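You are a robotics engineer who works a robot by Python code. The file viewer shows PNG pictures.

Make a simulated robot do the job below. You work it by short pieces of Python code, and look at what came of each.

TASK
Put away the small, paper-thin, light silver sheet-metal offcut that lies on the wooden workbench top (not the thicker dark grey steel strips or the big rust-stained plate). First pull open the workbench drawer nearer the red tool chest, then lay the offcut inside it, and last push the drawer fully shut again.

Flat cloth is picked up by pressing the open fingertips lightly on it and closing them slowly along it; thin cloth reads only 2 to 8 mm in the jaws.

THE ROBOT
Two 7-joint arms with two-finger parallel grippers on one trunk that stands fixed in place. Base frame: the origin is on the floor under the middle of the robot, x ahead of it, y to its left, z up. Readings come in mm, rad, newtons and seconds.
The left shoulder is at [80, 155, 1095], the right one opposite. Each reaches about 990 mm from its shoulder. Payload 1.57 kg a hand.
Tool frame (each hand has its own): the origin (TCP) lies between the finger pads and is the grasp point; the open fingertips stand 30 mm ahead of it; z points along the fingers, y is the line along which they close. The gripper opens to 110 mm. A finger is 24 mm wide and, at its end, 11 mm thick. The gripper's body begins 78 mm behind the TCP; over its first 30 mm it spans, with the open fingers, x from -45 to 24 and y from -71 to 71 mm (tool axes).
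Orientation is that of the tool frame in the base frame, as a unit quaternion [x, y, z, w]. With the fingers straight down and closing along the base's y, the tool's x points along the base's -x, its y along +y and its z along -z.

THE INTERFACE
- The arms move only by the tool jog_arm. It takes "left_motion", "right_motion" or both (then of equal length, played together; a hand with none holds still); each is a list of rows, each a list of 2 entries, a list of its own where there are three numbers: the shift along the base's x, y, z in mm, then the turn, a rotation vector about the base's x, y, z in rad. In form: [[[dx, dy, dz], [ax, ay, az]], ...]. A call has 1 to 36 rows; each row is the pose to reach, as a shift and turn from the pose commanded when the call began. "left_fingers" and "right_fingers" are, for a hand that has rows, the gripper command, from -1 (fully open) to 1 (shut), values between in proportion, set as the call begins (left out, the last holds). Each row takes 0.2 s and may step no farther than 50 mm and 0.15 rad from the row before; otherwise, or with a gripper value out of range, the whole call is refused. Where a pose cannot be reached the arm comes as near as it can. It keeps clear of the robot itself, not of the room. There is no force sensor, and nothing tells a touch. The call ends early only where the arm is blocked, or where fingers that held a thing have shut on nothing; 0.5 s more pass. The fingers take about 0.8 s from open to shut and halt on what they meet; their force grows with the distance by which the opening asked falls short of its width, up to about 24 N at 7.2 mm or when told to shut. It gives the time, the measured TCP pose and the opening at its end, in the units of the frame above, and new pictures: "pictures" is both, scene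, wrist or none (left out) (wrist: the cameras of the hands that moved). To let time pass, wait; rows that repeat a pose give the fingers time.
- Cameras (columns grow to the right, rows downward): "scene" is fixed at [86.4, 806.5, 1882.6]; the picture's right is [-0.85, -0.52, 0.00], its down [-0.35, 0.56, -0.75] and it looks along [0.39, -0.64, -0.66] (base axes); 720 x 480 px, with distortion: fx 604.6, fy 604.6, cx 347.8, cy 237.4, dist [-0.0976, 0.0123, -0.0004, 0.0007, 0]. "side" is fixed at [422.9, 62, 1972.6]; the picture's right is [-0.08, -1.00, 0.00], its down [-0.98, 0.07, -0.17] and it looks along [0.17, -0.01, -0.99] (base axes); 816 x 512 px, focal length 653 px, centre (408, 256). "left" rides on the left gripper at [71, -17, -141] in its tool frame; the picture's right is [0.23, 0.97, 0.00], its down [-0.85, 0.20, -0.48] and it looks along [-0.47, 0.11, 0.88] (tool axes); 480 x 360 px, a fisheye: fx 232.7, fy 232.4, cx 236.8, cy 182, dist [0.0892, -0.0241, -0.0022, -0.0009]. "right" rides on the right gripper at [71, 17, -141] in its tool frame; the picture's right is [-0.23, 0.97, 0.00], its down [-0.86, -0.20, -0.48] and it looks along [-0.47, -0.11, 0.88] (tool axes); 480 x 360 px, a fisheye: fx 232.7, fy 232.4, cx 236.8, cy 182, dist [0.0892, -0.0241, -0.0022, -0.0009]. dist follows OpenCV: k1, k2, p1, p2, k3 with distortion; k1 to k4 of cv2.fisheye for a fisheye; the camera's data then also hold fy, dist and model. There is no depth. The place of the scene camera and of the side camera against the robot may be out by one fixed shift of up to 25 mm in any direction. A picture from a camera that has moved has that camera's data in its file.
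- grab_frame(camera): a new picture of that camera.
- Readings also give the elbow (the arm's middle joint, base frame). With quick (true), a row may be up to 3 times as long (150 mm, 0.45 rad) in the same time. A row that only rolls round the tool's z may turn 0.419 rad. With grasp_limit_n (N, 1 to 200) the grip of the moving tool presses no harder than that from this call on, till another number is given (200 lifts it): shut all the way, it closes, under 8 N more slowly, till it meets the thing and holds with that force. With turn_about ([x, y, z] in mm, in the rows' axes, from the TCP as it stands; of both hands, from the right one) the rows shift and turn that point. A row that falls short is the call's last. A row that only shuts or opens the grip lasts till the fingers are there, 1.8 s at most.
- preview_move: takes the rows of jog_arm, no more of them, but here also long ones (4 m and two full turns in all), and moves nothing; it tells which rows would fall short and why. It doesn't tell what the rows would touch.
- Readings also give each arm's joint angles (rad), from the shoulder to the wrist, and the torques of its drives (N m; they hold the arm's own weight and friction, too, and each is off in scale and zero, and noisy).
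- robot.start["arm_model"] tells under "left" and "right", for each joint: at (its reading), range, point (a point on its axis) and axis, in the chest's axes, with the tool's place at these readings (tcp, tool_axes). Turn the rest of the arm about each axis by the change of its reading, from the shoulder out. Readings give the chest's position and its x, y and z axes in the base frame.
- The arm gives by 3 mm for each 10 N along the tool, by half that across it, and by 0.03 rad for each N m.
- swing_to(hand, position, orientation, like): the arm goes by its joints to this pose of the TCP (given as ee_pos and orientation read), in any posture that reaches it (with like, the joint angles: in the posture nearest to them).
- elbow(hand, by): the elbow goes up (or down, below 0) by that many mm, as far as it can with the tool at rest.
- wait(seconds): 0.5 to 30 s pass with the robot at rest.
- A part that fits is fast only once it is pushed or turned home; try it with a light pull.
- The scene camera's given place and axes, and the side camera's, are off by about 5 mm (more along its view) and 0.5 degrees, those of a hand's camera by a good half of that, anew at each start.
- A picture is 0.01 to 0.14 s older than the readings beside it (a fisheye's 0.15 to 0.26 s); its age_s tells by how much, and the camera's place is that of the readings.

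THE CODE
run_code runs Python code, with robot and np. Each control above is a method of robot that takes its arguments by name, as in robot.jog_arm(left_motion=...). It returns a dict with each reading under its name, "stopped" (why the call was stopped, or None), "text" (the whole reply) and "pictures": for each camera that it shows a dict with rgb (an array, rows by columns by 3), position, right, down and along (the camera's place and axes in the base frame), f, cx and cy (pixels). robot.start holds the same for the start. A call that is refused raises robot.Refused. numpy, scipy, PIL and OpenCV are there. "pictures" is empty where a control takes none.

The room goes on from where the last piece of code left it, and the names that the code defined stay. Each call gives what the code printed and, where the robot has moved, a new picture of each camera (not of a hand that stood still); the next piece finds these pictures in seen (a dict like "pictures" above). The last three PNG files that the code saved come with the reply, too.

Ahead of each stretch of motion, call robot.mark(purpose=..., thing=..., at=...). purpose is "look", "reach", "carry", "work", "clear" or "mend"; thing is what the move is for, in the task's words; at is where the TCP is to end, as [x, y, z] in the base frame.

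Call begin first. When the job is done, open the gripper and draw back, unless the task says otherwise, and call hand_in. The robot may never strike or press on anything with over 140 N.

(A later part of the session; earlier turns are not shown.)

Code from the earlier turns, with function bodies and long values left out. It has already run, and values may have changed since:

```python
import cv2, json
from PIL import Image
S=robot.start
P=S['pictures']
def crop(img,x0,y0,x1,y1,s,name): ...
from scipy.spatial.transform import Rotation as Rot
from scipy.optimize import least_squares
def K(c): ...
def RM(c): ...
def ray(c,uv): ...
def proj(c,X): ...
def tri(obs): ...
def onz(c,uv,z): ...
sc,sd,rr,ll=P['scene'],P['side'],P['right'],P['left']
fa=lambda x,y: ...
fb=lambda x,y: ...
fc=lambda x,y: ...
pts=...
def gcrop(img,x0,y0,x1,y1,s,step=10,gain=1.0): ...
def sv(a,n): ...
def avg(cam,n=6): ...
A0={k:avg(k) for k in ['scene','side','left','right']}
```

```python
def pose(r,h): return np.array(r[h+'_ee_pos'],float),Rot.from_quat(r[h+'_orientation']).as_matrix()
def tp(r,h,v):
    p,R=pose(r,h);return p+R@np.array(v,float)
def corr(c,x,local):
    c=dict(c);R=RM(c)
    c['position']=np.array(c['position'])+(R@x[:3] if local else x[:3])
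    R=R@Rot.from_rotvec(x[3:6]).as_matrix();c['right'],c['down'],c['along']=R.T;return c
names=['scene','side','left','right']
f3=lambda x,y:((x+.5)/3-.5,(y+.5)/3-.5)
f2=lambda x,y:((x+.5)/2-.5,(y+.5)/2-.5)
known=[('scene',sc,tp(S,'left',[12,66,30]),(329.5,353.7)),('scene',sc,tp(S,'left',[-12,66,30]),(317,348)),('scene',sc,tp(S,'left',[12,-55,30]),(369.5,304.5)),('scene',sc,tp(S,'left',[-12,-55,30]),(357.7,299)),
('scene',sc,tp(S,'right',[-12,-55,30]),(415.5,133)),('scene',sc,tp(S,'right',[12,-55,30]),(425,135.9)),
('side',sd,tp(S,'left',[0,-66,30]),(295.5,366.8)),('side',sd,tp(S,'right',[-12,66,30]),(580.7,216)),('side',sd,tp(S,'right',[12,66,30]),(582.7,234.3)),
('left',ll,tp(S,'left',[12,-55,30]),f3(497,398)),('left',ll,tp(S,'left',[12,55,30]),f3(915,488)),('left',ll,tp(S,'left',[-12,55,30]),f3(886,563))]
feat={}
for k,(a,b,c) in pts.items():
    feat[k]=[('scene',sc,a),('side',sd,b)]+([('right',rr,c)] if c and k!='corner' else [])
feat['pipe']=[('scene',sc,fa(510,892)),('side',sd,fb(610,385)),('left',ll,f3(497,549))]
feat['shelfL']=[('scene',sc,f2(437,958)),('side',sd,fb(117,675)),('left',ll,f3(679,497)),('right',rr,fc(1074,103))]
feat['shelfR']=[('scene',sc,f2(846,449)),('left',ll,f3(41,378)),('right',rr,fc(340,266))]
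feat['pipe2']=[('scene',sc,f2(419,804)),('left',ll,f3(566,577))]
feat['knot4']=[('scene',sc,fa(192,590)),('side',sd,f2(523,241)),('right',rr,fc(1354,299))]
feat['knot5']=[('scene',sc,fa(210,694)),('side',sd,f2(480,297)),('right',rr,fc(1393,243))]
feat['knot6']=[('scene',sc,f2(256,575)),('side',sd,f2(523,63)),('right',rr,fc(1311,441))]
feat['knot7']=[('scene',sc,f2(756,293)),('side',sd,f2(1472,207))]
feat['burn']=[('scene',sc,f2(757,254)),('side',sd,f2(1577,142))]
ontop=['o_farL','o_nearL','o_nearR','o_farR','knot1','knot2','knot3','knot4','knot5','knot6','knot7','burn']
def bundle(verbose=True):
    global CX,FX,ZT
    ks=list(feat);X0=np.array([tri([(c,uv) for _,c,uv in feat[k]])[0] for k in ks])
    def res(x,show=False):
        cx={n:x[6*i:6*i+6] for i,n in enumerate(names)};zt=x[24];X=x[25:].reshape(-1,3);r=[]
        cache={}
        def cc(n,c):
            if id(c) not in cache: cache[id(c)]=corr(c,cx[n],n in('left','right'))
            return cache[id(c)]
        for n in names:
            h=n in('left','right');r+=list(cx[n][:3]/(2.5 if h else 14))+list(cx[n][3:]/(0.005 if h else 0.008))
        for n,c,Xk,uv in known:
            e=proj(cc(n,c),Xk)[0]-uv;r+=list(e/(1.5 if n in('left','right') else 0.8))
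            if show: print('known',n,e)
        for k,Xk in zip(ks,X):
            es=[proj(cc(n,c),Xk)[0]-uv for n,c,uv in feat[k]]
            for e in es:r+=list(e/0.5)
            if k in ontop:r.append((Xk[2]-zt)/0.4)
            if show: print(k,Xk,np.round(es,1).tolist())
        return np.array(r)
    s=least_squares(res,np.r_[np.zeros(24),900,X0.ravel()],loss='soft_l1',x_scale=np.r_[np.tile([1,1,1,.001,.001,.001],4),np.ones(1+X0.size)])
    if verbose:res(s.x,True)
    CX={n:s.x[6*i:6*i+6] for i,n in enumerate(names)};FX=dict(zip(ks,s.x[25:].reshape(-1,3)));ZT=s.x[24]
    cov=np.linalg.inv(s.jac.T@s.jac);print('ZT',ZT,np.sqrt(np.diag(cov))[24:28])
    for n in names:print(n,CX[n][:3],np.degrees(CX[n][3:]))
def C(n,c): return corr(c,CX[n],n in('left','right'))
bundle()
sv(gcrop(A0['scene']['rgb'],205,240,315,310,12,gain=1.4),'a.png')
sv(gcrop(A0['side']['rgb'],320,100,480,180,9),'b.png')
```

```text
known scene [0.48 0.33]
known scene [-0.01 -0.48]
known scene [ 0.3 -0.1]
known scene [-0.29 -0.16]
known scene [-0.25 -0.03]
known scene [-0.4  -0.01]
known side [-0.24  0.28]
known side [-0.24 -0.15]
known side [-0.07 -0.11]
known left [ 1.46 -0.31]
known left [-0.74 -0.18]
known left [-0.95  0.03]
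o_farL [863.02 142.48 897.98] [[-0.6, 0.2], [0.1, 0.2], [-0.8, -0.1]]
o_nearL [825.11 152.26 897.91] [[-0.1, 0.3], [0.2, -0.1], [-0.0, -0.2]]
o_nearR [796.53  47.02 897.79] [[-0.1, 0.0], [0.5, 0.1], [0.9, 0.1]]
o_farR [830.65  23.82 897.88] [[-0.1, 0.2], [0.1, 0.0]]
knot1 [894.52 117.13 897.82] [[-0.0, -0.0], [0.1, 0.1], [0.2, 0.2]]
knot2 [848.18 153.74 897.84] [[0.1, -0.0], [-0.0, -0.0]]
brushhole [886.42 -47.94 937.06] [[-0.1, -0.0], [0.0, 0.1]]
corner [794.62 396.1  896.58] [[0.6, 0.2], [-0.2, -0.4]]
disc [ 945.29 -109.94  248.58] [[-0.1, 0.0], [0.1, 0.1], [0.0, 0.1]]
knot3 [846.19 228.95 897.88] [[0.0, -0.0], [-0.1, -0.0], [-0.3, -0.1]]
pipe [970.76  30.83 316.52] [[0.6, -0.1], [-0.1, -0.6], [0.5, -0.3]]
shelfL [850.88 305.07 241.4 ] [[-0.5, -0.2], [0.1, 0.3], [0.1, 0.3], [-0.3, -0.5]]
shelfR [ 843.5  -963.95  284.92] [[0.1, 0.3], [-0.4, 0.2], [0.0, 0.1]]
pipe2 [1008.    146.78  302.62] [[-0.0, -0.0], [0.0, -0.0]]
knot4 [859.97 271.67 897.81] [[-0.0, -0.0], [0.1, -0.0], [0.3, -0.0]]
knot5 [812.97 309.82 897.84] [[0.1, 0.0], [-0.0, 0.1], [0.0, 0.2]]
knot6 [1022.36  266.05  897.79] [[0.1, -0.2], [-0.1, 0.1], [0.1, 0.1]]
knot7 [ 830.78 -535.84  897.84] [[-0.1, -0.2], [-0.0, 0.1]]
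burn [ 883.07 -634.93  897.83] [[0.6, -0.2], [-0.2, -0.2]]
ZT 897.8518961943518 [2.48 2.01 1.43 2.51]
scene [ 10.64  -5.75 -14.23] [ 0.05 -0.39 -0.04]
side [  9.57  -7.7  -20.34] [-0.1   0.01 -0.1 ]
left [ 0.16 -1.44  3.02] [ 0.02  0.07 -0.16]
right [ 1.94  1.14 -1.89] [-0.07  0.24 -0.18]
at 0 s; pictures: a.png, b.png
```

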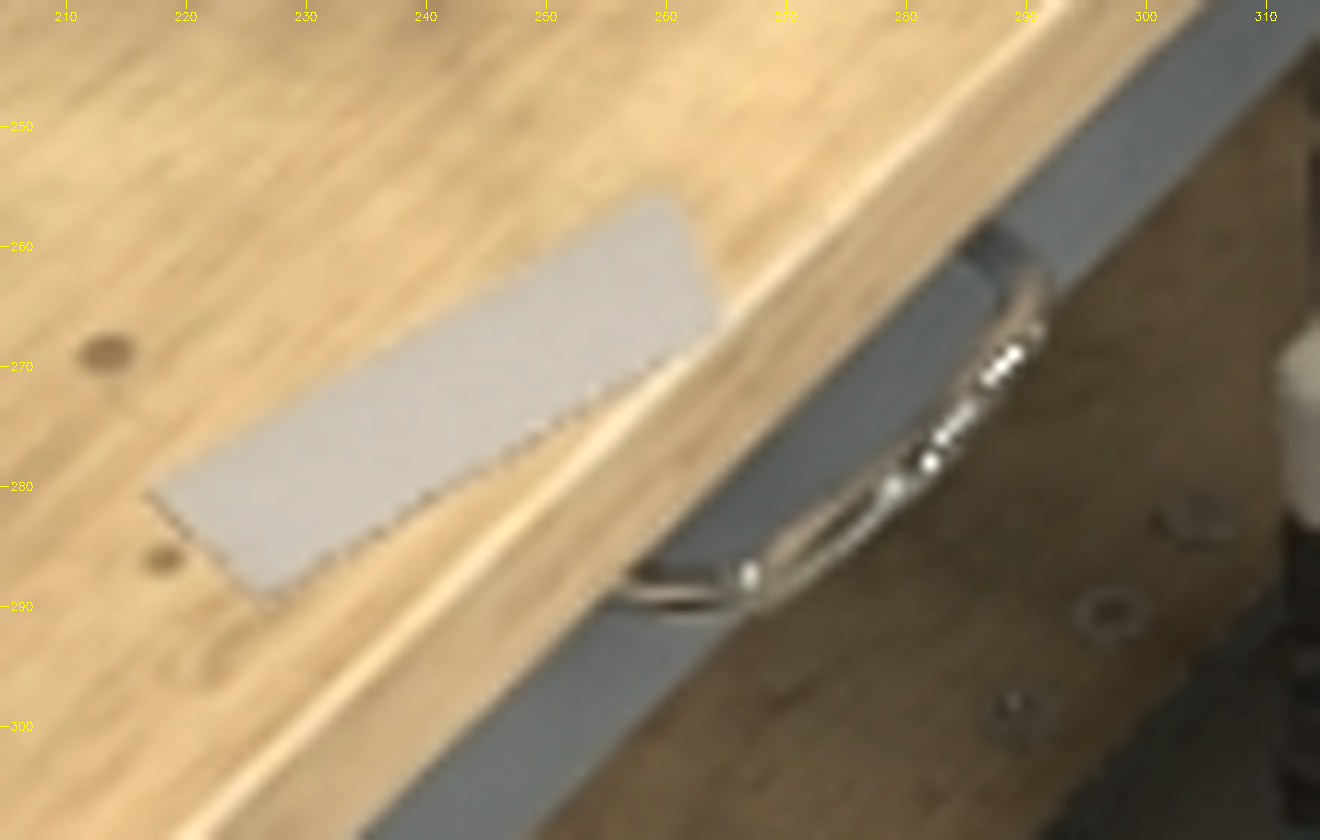

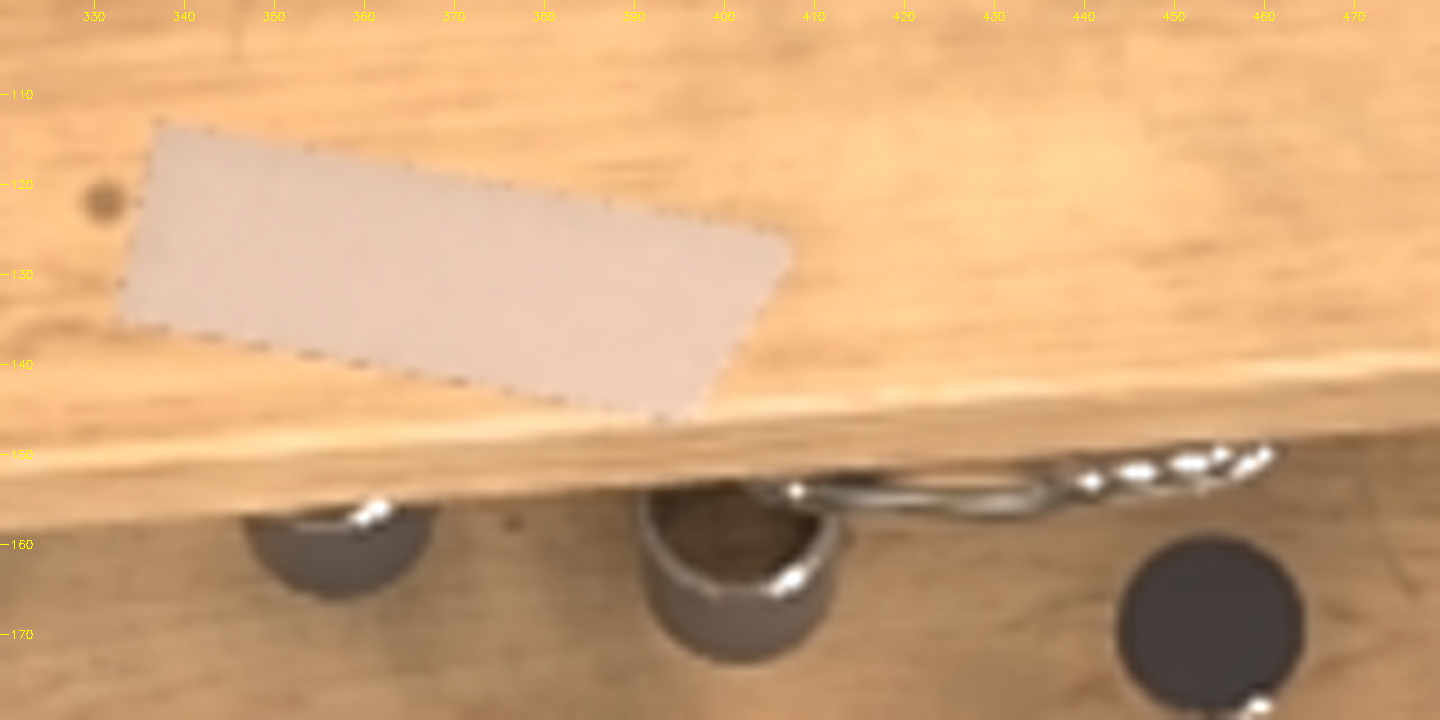

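```python
del feat['shelfR']; del feat['pipe']
bundle(False)
SC,SD,RR,LL=C('scene',sc),C('side',sd),C('right',rr),C('left',ll)
def onx(c,uv,x):
    o,d=ray(c,uv);return o+d*(x-o[0])/d[0]
print('handle',tri([(SC,(267,287.8)),(SD,(408,154.2))]),tri([(SC,(279,279.5)),(SD,(433,154.3))]))
print('edge',onz(SD,(322,152),ZT),onz(SD,(478,140.3),ZT),onz(SC,(221.5,309),ZT),onz(SC,(293.5,240),ZT),onz(SC,(463,76.5),ZT))
xe=onz(SD,(400,146.2),ZT)[0]
print('under',onx(SD,(322,158.2),xe),onx(SD,(478,146.8),xe),onx(SC,(234.5,309),xe),onx(SC,(304.5,240),xe))
# lower edge of drawer front: intersect in x,z
def xz(obs):
    A=[];b=[]
    for c,uv in obs:
        o,d=ray(c,uv);n=np.array([d[2],-d[0]]);n/=np.linalg.norm(n);A.append(n);b.append(n@o[[0,2]])
    return np.linalg.lstsq(np.array(A),np.array(b),rcond=None)[0]
print('front lower',xz([(SC,(248.5,309)),(RR,fc(800,320)),(LL,f3(60,560))]))
for x in (830,840,850):print(x,onx(SC,(248.5,309),x),onx(RR,fc(660,346),x),onx(LL,f3(106,573),x),onx(SC,fa(237,850),x))
print('rim',tri([(SC,f2(959,690)),(SD,f2(900,918))]))
def Rtool(yaw,pitch,side):
    # fingers point along yaw, pitched down; closing in the vertical plane; camera to the left (+1) or right (-1)
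    y,p=np.radians([yaw,pitch]);z=np.array([np.cos(y)*np.cos(p),np.sin(y)*np.cos(p),-np.sin(p)])
    x=side*np.array([-np.sin(y),np.cos(y),0]);return np.array([x,np.cross(z,x),z]).T
def fk(h,q):
    m=S['arm_model'][h];T=np.eye(4);pts_=[];ax_=[]
    for i in range(7):
        a=np.array(m['axis'][i],float);a/=np.linalg.norm(a);p=np.array(m['point'][i],float)
        pts_.append(T[:3,:3]@p+T[:3,3]);ax_.append(T[:3,:3]@a)
        R=Rot.from_rotvec(a*(q[i]-m['at'][i])).as_matrix();M=np.eye(4);M[:3,:3]=R;M[:3,3]=p-R@p;T=T@M
    Cc=np.array(S['chest axes']).T;c0=np.array(S['chest position'])
    return c0+Cc@(T[:3,:3]@m['tcp']+T[:3,3]),Cc@T[:3,:3]@np.array(m['tool_axes']).T,np.array(pts_)@Cc.T+c0,np.array(ax_)@Cc.T
def ik(h,p,R,q0):
    rg=np.array(S['arm_model'][h]['range']);q0=np.clip(q0,rg[:,0]+1e-3,rg[:,1]-1e-3)
    def f(q):
        a,B,_,_=fk(h,q);return np.r_[a-p,300*Rot.from_matrix(B@R.T).as_rotvec(),1.0*(q-q0)]
    s=least_squares(f,q0,bounds=(rg[:,0],rg[:,1]));return s.x,np.linalg.norm(s.fun[:6])
def follow(h,q,poses,n=8):
    p0,R0,_,_=fk(h,q)
    for p,R in poses:
        rv=Rot.from_matrix(R@R0.T).as_rotvec()
        for t in np.linspace(0,1,n+1)[1:]:
            q,e=ik(h,p0+(np.array(p)-p0)*t,Rot.from_rotvec(rv*t).as_matrix()@R0,q)
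        J=fk(h,q)[2];print(h,p,'q',q,'err %.1f'%e,'elbow',J[3],'wrist',J[5]);p0,R0=np.array(p,float),R
    return q
for pit in (0,15):
    Rh=Rtool(0,pit,-1);follow('right',np.array(S['right_joint angles']),[([680,-20,800],Rh),([785,-20,790],Rh),([560,-20,790],Rh)])
Rl=Rtool(-15,25,1)
follow('left',np.array(S['left_joint angles']),[([760,80,900],Rl),([700,120,820],Rtool(-15,55,1))])
```

```text
ZT 898.8684724761438 [2.65 2.11 1.45 2.67]
scene [ 10.58  -5.88 -15.87] [ 0.11 -0.39 -0.05]
side [ 10.88  -8.   -19.62] [-0.2  -0.01 -0.13]
left [ 0.04 -1.73  3.32] [-0.05  0.08  0.02]
right [ 2.2   0.93 -2.07] [-0.02  0.3  -0.13]
handle (array([816.18,  26.77, 798.86]), [array([0.9, 0.2]), array([-0.6, -1.1])]) (array([815.68, -19.92, 788.44]), [array([0.8, 0.2]), array([-0.5, -0.9])])
edge [795.49 172.17 898.87] [796.77 -91.25 898.87] [795.66 202.75 898.87] [795.27 -62.89 898.87] [  800.52 -1094.28   898.87]
under [796.05 176.58 864.7 ] [796.05 -94.59 866.93] [796.05 165.59 863.95] [ 796.05 -107.55  865.13]
front lower [849.07 750.06]
830 [830.    90.09 773.51] [ 830.   -344.04  783.01] [ 830.   -327.14  771.29] [830.   307.42 776.8 ]
840 [840.   80.4 758.6] [ 840.   -347.79  765.94] [ 840.   -339.57  759.94] [840.   300.69 761.93]
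850 [850.    70.7  743.68] [ 850.   -351.54  748.88] [ 850.   -352.01  748.59] [850.   293.96 747.07]
rim (array([284.53,  -0.34, 896.95]), [array([ 0.2, -0. ]), array([-0.1, -0.2])])
right [680, -20, 800] q [-0.44  1.4  -0.2   1.94 -2.74  1.67  1.67] err 0.0 elbow [ 437.79   -0.45 1149.48] wrist [437.   -19.96 800.06]
right [785, -20, 790] q [-0.38  1.45 -0.24  1.61 -2.79  1.4   1.61] err 0.0 elbow [ 448.45  -20.45 1127.29] wrist [542.   -19.97 790.06]
right [560, -20, 790] q [-0.48  1.49 -0.1   2.19 -2.62  2.    1.76] err 0.0 elbow [ 430.37   22.64 1118.39] wrist [317.   -19.96 790.06]
right [680, -20, 800] q [-0.34  1.22 -0.08  2.04 -2.82  1.4   1.52] err 0.0 elbow [ 440.38  -48.25 1211.74] wrist [445.29 -19.97 862.96]
right [785, -20, 790] q [-0.29  1.28 -0.11  1.7  -2.85  1.13  1.47] err 0.0 elbow [ 451.47  -62.02 1186.03] wrist [550.29 -19.97 852.96]
right [560, -20, 790] q [-0.39  1.3  -0.02  2.31 -2.72  1.74  1.62] err 0.0 elbow [ 438.72  -19.84 1184.02] wrist [325.29 -19.97 852.95]
left [760, 80, 900] q [ 0.84  1.43  1.2   1.96 -2.86  0.83 -0.05] err 0.1 elbow [ 367.79  423.23 1093.87] wrist [ 547.27  136.93 1002.75]
left [700, 120, 820] q [ 0.74  1.19  1.    1.91 -2.1   0.71 -0.37] err 0.0 elbow [ 375.31  399.09 1184.22] wrist [ 565.35  156.01 1019.06]
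at 0 s; pictures: none, as the robot has not moved
```

```python
from scipy.spatial.transform import Slerp
from scipy.interpolate import PchipInterpolator
CMD={h:pose(S,h) for h in('left','right')}
def path(h,wps,v=40,w=0.12,nmin=2,start=None):
    p0,R0=start or CMD[h]
    ps=np.array([p0]+[np.array(p,float) for p,_ in wps]);Rs=Rot.from_matrix([R0]+[R for _,R in wps])
    d=[max(np.linalg.norm(ps[i+1]-ps[i])/v,(Rs[i+1]*Rs[i].inv()).magnitude()/w,1e-3) for i in range(len(wps))]
    t=np.r_[0,np.cumsum(d)];n=max(nmin,int(np.ceil(t[-1]+1.2)))
    wt=np.ones(n)
    if n>2: wt[0]=.5;wt[-1]=.4
    if n>4: wt[-2]=.8
    u=np.clip(np.cumsum(wt)/wt.sum()*t[-1],0,t[-1])
    return list(zip(PchipInterpolator(t,ps)(u),Slerp(t,Rs)(u).as_matrix()))
def rows(h,ps):
    p0,R0=CMD[h];return [[(np.array(p)-p0).tolist(),Rot.from_matrix(R@R0.T).as_rotvec().tolist()] for p,R in ps]
LOG=[]
def show(r,h):
    p,R=pose(r,h);print(h,'t',r['time_s'],'stopped',r['stopped'],'pos',p,'dp',p-CMD[h][0],'drot',np.degrees(Rot.from_matrix(R@CMD[h][1].T).as_rotvec()),'w',r[h+'_gripper_width']);print('  q',r[h+'_joint angles'],'tau',r[h+'_joint torques'],'elbow',r[h+'_elbow'])
def run(h,ps,width=None,**kw):
    global last
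    a={h+'_motion':rows(h,ps)}
    if width is not None:a[h+'_fingers']=float(1-width/55)
    r=robot.jog_arm(**a,**kw);CMD[h]=(np.array(ps[-1][0],float),ps[-1][1]);last=r;LOG.append(r);show(r,h)
    if r['stopped']:print(r['text'])
    return r
def Rhandle(pit,yaw):
    R=Rtool(0,pit,-1);return R@Rot.from_rotvec([0,-np.radians(yaw),0]).as_matrix()
for pit,yaw in((25,20),(20,0),(25,30)):
    Rh=Rhandle(pit,yaw);print(Rh[:,2])
    g=np.array([815,-20,790])-15*Rh[:,2]
    ps=[(g-80*Rh[:,2],Rh),(g,Rh)]+[(g-[d,0,0],Rh) for d in(150,200,225,250,275,300)]
    print(robot.preview_move(right_motion=rows('right',ps))['text'])
    follow('right',np.array(S['right_joint angles']),[ps[0],ps[1],ps[5]])
for side in(1,-1):
    Rl=Rtool(-15,25,side)
    print(robot.preview_move(left_motion=rows('left',[([720,110,960],Rl),([790,100,880],Rl),([760,80,920],Rl),([700,120,960],Rtool(-15,55,side)),([740,120,805],Rtool(0,55,side))]))['text'])
```

```text
[ 0.85  0.34 -0.4 ]
right hand would fall short: row 8 (row 8: the arm would meet the robot's body; short by 27.0 mm and 0.0 rad; no clear posture reaches the last pose from here; it does with the tool turned by [-0.14, 0.175, -0.14] rad about the base axes)
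right [734.09 -52.49 827.73] q [-0.63  1.3  -0.8   1.95 -0.3  -1.21 -0.75] err 0.0 elbow [ 407.26   32.75 1206.66] wrist [ 527.15 -135.62  924.26]
right [802.23 -25.13 795.96] q [-0.58  1.4  -0.77  1.67 -0.28 -1.03 -0.71] err 0.0 elbow [ 422.04   26.49 1165.06] wrist [ 595.29 -108.26  892.48]
right [552.23 -25.13 795.96] q [-0.78  1.39 -0.63  2.42 -0.02 -1.62 -0.89] err 0.0 elbow [ 373.75   93.5  1177.01] wrist [ 345.28 -108.25  892.48]
[ 0.94  0.   -0.34]
right hand would fall short: row 6, 7, 8 (row 6: the arm would meet the robot's body; short by 14.0 mm and 0.0 rad; no clear posture reaches the last pose from here; it does with the tool turned by [0.0, -0.262, 0.0] rad about the base axes)
right [725.73 -20.   822.49] q [-0.28  1.12 -0.04  1.96 -2.83  1.16  1.42] err 0.0 elbow [ 435.77  -78.71 1245.11] wrist [497.4  -19.97 905.67]
right [800.9  -20.   795.13] q [-0.24  1.23 -0.06  1.67 -2.84  0.98  1.38] err 0.0 elbow [ 452.    -81.96 1200.94] wrist [572.58 -19.97 878.3 ]
right [550.9  -20.   795.13] q [-0.35  1.23  0.03  2.37 -2.74  1.66  1.56] err 0.0 elbow [ 438.95  -39.55 1207.76] wrist [322.58 -19.97 878.3 ]
[ 0.78  0.5  -0.37]
every row is in reach
right [740.44 -67.5  824.77] q [-0.24  1.14 -0.46  1.86 -0.64 -1.18 -1.  ] err 0.0 elbow [ 443.99 -107.84 1237.3 ] wrist [ 549.72 -189.01  913.73]
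right [803.23 -27.5  795.49] q [-0.25  1.26 -0.42  1.6  -0.6  -1.03 -0.93] err 0.0 elbow [ 456.08  -90.92 1192.06] wrist [ 612.51 -149.01  884.45]
right [553.23 -27.5  795.49] q [-0.32  1.21 -0.38  2.37 -0.44 -1.63 -1.31] err 0.0 elbow [ 444.34  -66.06 1214.43] wrist [ 362.5  -149.01  884.44]
every row is in reach
every row is in reach
at 0 s; pictures: scene, side
```

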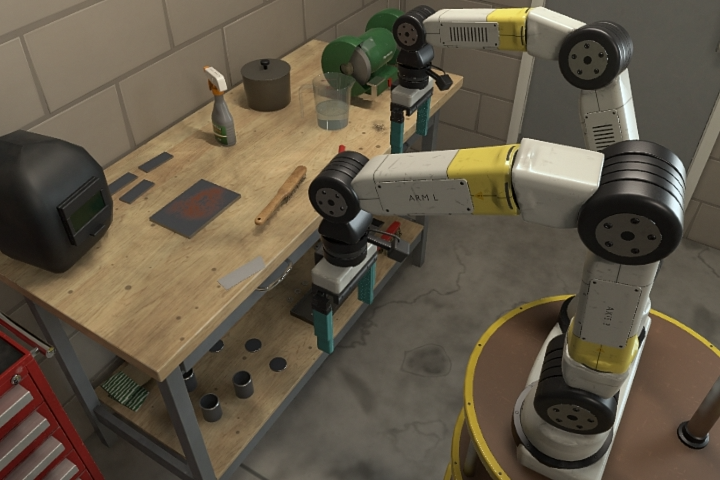

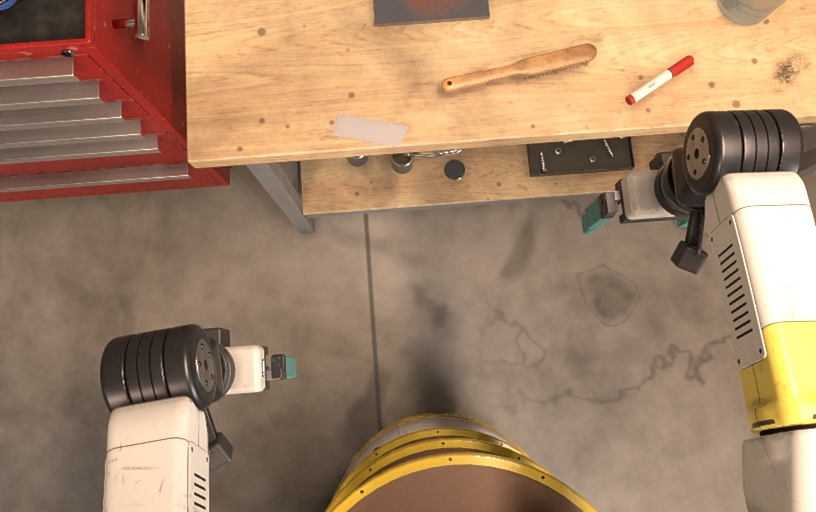

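```python
Rh=Rhandle(20,30);g=np.array([815,-20,790])-15*Rh[:,2]
print(robot.preview_move(right_motion=rows('right',[(g-65*Rh[:,2],Rh),(g,Rh),(g-[250,0,0],Rh),(g-[275,0,0],Rh)]))['text'])
ps=path('right',[(g-140*Rh[:,2]+[0,0,30],Rh),(g-65*Rh[:,2],Rh)])
print(len(ps))
robot.mark(purpose='reach',thing='handle of the workbench drawer nearer the red tool chest',at=g.tolist())
r=run('right',ps,width=50)
W1=avg('right');r1=r
sv(gcrop(W1['rgb'],0,0,480,360,3,20,1.5),'a.png')
```

```text
every row is in reach
22
right t 5.8 stopped None pos [748.5 -60.7 815.6] dp [-1.4 -0.7  1.9] drot [-0.03 -0.05  0.07] w 50.2
  q [-0.384, 1.285, -0.646, 1.836, -0.487, -1.363, -0.915] tau [-1.82, -18.45, -3.56, -2.64, 0.73, -1.79, 0.09] elbow [444.7, -47.4, 1195.4]
at 6 s; pictures: scene, right, side, a.png
```

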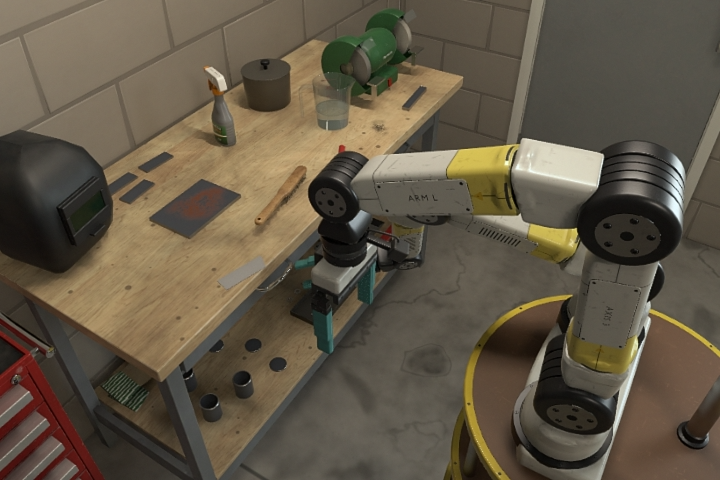

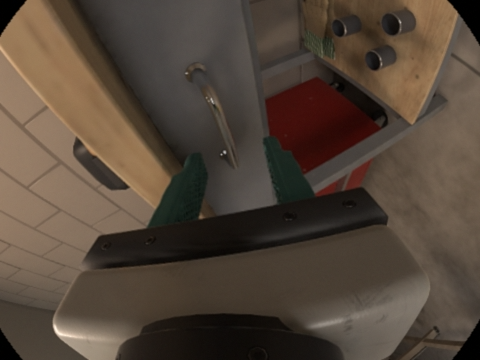

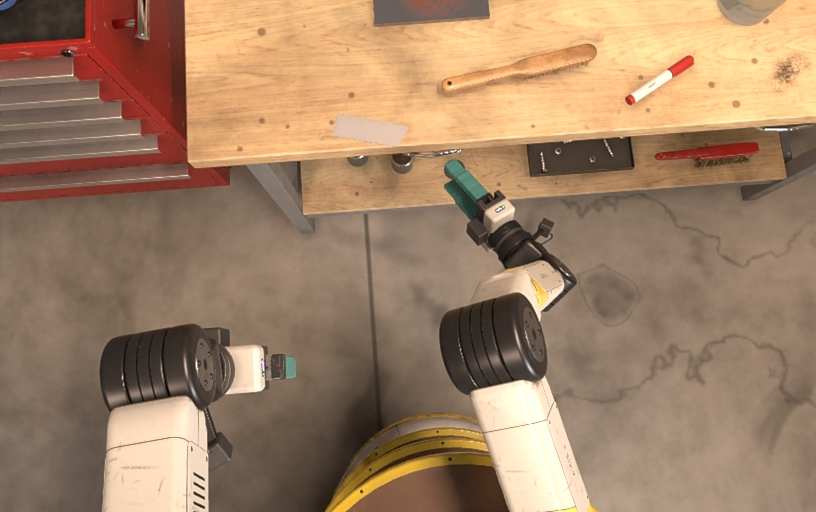

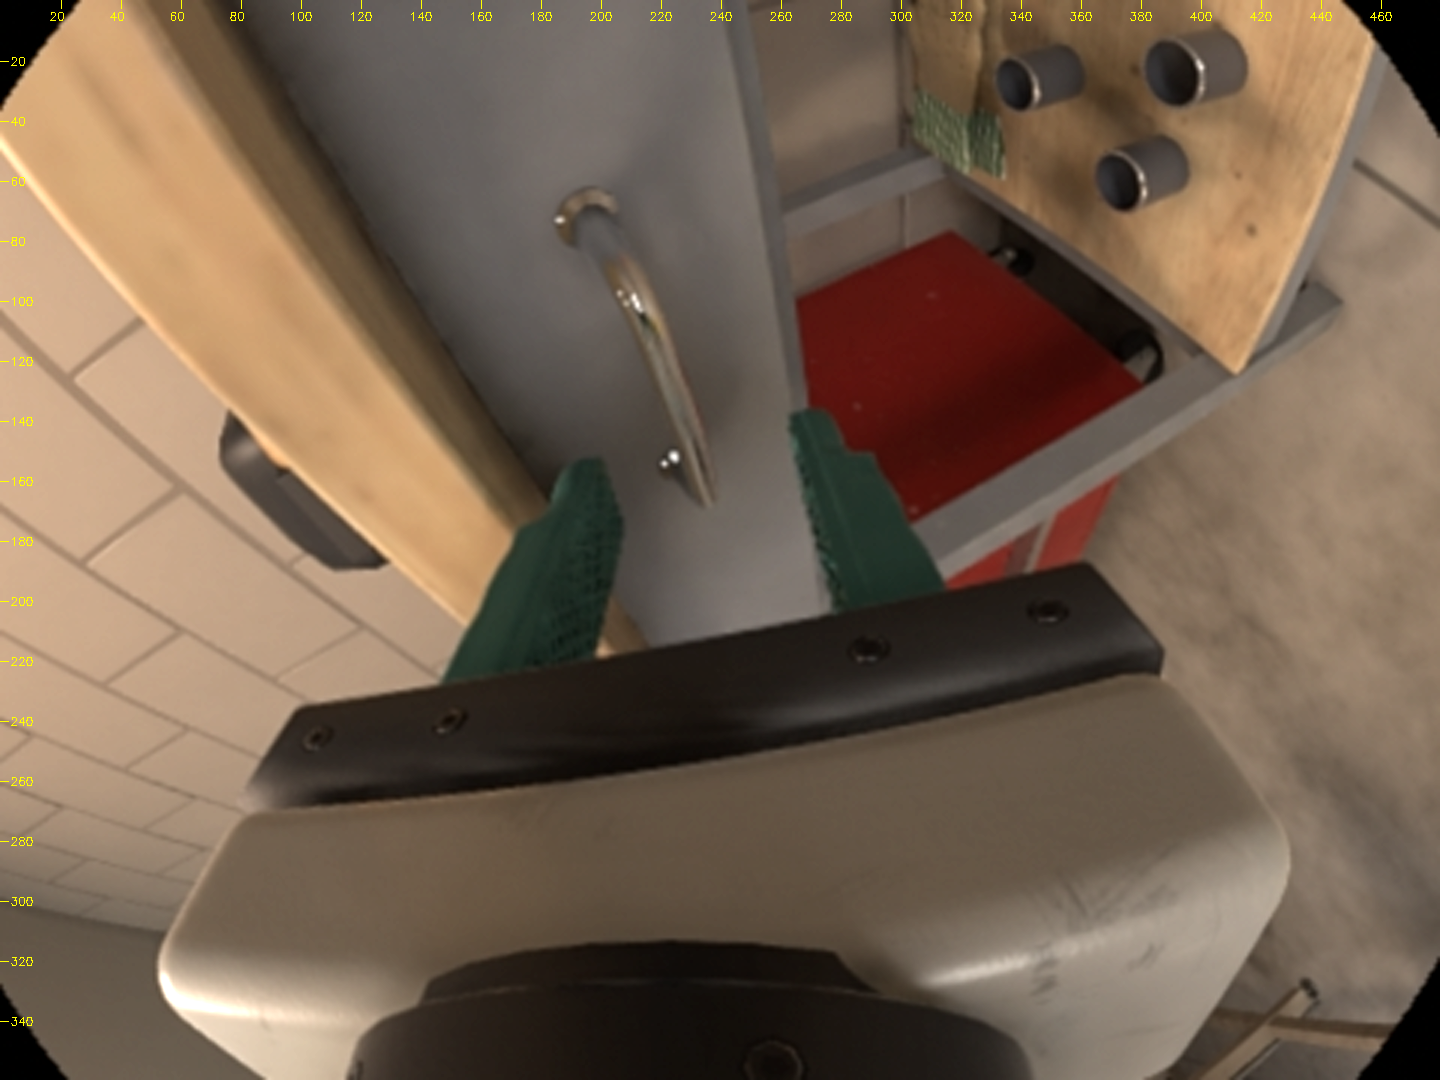

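```python
W=C('right',W1)
print('top edge',onx(W,f3(0,138),796),onx(W,f3(462,622),796),onx(W,f3(225,405),796))
print('under edge',onx(W,f3(118,0),796),onx(W,f3(505,525),796))
print('front lower',xz([(SC,(248.5,309)),(W,f3(765,230))]))
print('bar',xz([(SD,(433,154.3)),(W,f3(672,385))]),xz([(SC,(279,279.5)),(W,f3(672,385))]))
xf=xz([(SC,(248.5,309)),(W,f3(765,230))])[0]
print('roses',onx(W,f3(587,215),xf-1),onx(W,f3(674,463),xf-1),'front top visible',onx(W,f3(400,280),xf))
A1={k:avg(k) for k in('scene','side')}
im=gcrop(A1['side']['rgb'],400,130,580,280,7)
for v in ([12,-36,30],[-12,-36,30],[12,25,30],[-12,25,30],[-12,36,30]):
    u=proj(SD,tp(r1,'right',v))[0];cv2.circle(im,(int((u[0]-400+.5)*7),int((u[1]-130+.5)*7)),3,(255,0,0),-1)
sv(im,'a.png')
im=gcrop(A1['scene']['rgb'],240,230,340,310,12,gain=1.5)
for v in ([12,-36,30],[-12,-36,30],[-12,-25,30],[12,25,30],[-12,25,30],[-12,36,30]):
    u=proj(SC,tp(r1,'right',v))[0];cv2.circle(im,(int((u[0]-240+.5)*12),int((u[1]-230+.5)*12)),3,(255,0,0),-1)
sv(im,'b.png')
print(W1['position'],tp(r1,'right',[71,17,-141]),rr['position'],tp(S,'right',[71,17,-141]))
```

```text
top edge [ 796.   -192.24  894.86] [796.    -7.01 895.19] [ 796.   -119.3   896.09]
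under edge [ 796.   -198.25  864.39] [796.   -39.18 862.44]
front lower [851.55 741.37]
bar [810.55 798.63] [810.89 798.56]
roses [850.55 -85.91 798.33] [850.55  38.04 800.89] front top visible [851.55 -94.38 856.2 ]
[ 660.9 -193.2  830.4] [ 661.44 -192.78  829.25] [ 520.  -230.2 1309.1] [ 521.43 -228.96 1307.7 ]
at 6 s; pictures: a.png, b.png
```

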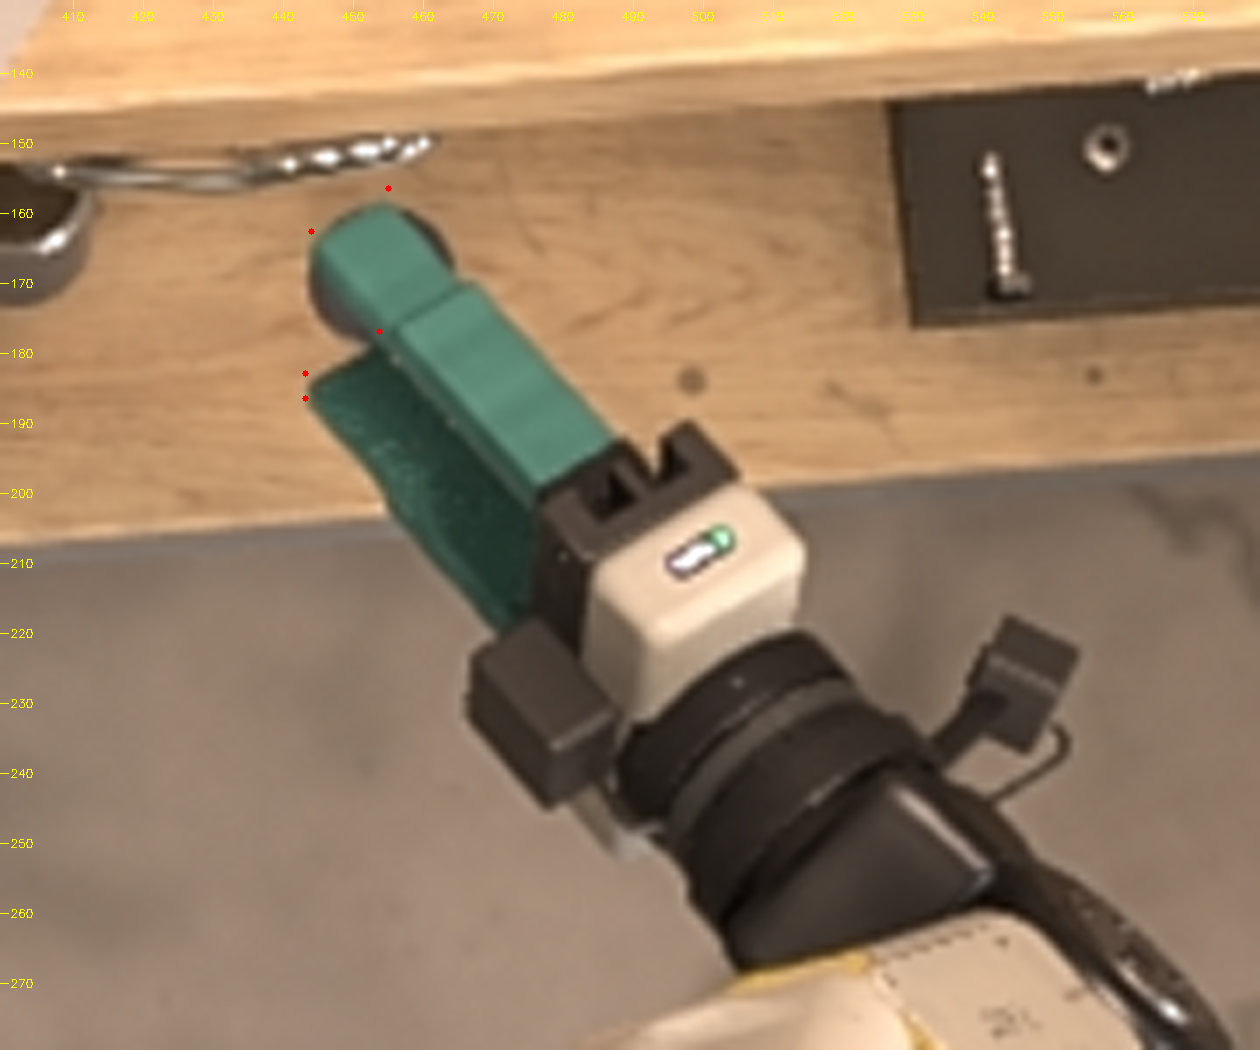

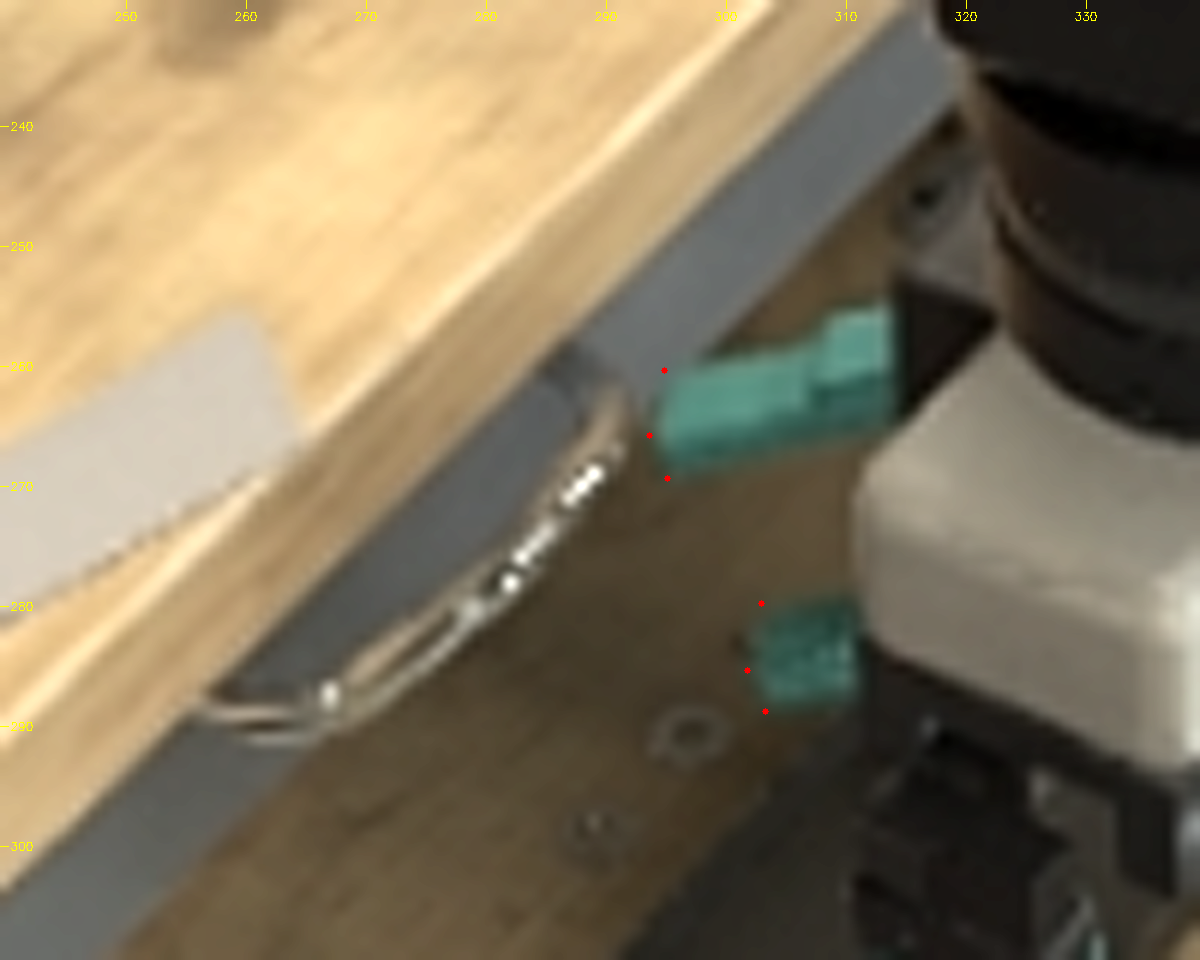

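```python
g=np.array([811,-23,799])-14*Rh[:,2]
robot.mark(purpose='reach',thing='handle of the workbench drawer nearer the red tool chest',at=g.tolist())
r=run('right',path('right',[(g,Rh)],v=28),width=40)
r=run('right',[(g,Rh)],width=0)
r2=r;W2=avg('right');A2={k:avg(k) for k in('scene','side')}
```

```text
right t 7.0 stopped None pos [797.8 -31.1 803. ] dp [-1.81 -1.1  -0.15] drot [-0.11  0.01  0.04] w 40.5
  q [-0.384, 1.335, -0.616, 1.646, -0.466, -1.218, -0.867] tau [-1.76, -20.4, -2.87, -3.27, 0.84, -1.64, 0.2] elbow [448.8, -42.0, 1174.7]
right t 7.9 stopped None pos [797.8 -31.2 802.9] dp [-1.81 -1.2  -0.25] drot [ 0.06 -0.01 -0.06] w 11.6
  q [-0.384, 1.335, -0.614, 1.646, -0.464, -1.22, -0.864] tau [-1.59, -19.97, -2.83, -4.27, 0.91, -1.92, 0.09] elbow [447.0, -43.9, 1177.1]
at 8 s; pictures: scene, right, side
```

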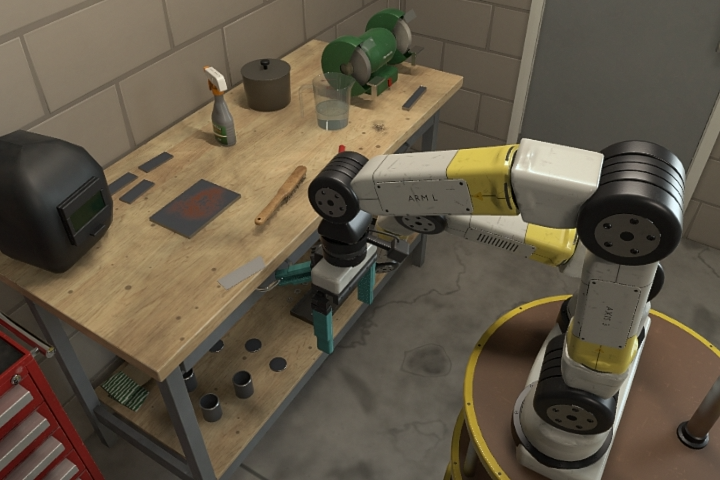

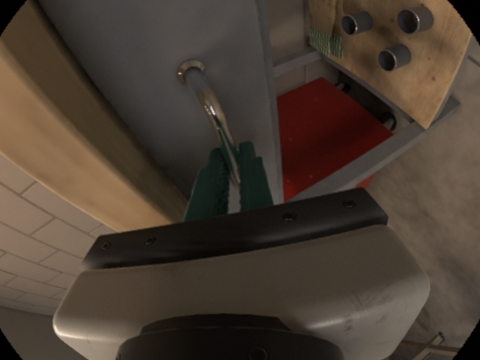

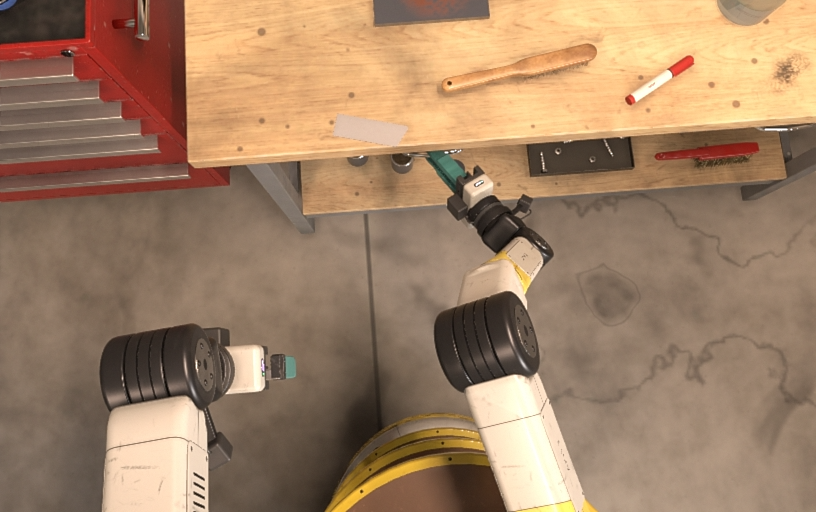

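```python
g_open=g-[260,0,0]
ps=path('right',[(g_open,Rh)],v=20)
pv=robot.preview_move(right_motion=rows('right',ps))['text'];print(pv)
if 'every row' in pv:
    robot.mark(purpose='work',thing='workbench drawer nearer the red tool chest (pull open)',at=g_open.tolist())
    r=run('right',ps);r3=r
    A3={k:avg(k) for k in('scene','side','left','right')}
    sv(gcrop(A3['side']['rgb'],180,80,680,340,3,20),'a.png')
    sv(gcrop(A3['scene']['rgb'],140,180,440,440,4,20,1.3),'b.png')
    sv(gcrop(A3['left']['rgb'],0,0,480,360,2,20,1.3),'c.png')
```

```text
every row is in reach
right t 11.3 stopped None pos [538.6 -30.9 805.5] dp [-1.01 -0.9   2.35] drot [-0.04  0.22 -0.27] w 11.6
  q [-0.485, 1.337, -0.522, 2.419, -0.314, -1.862, -1.196] tau [-3.03, -18.21, -1.04, 0.42, -0.51, -5.32, -0.05] elbow [433.3, -2.4, 1179.7]
at 11 s; pictures: scene, right, side, a.png, b.png, c.png
```

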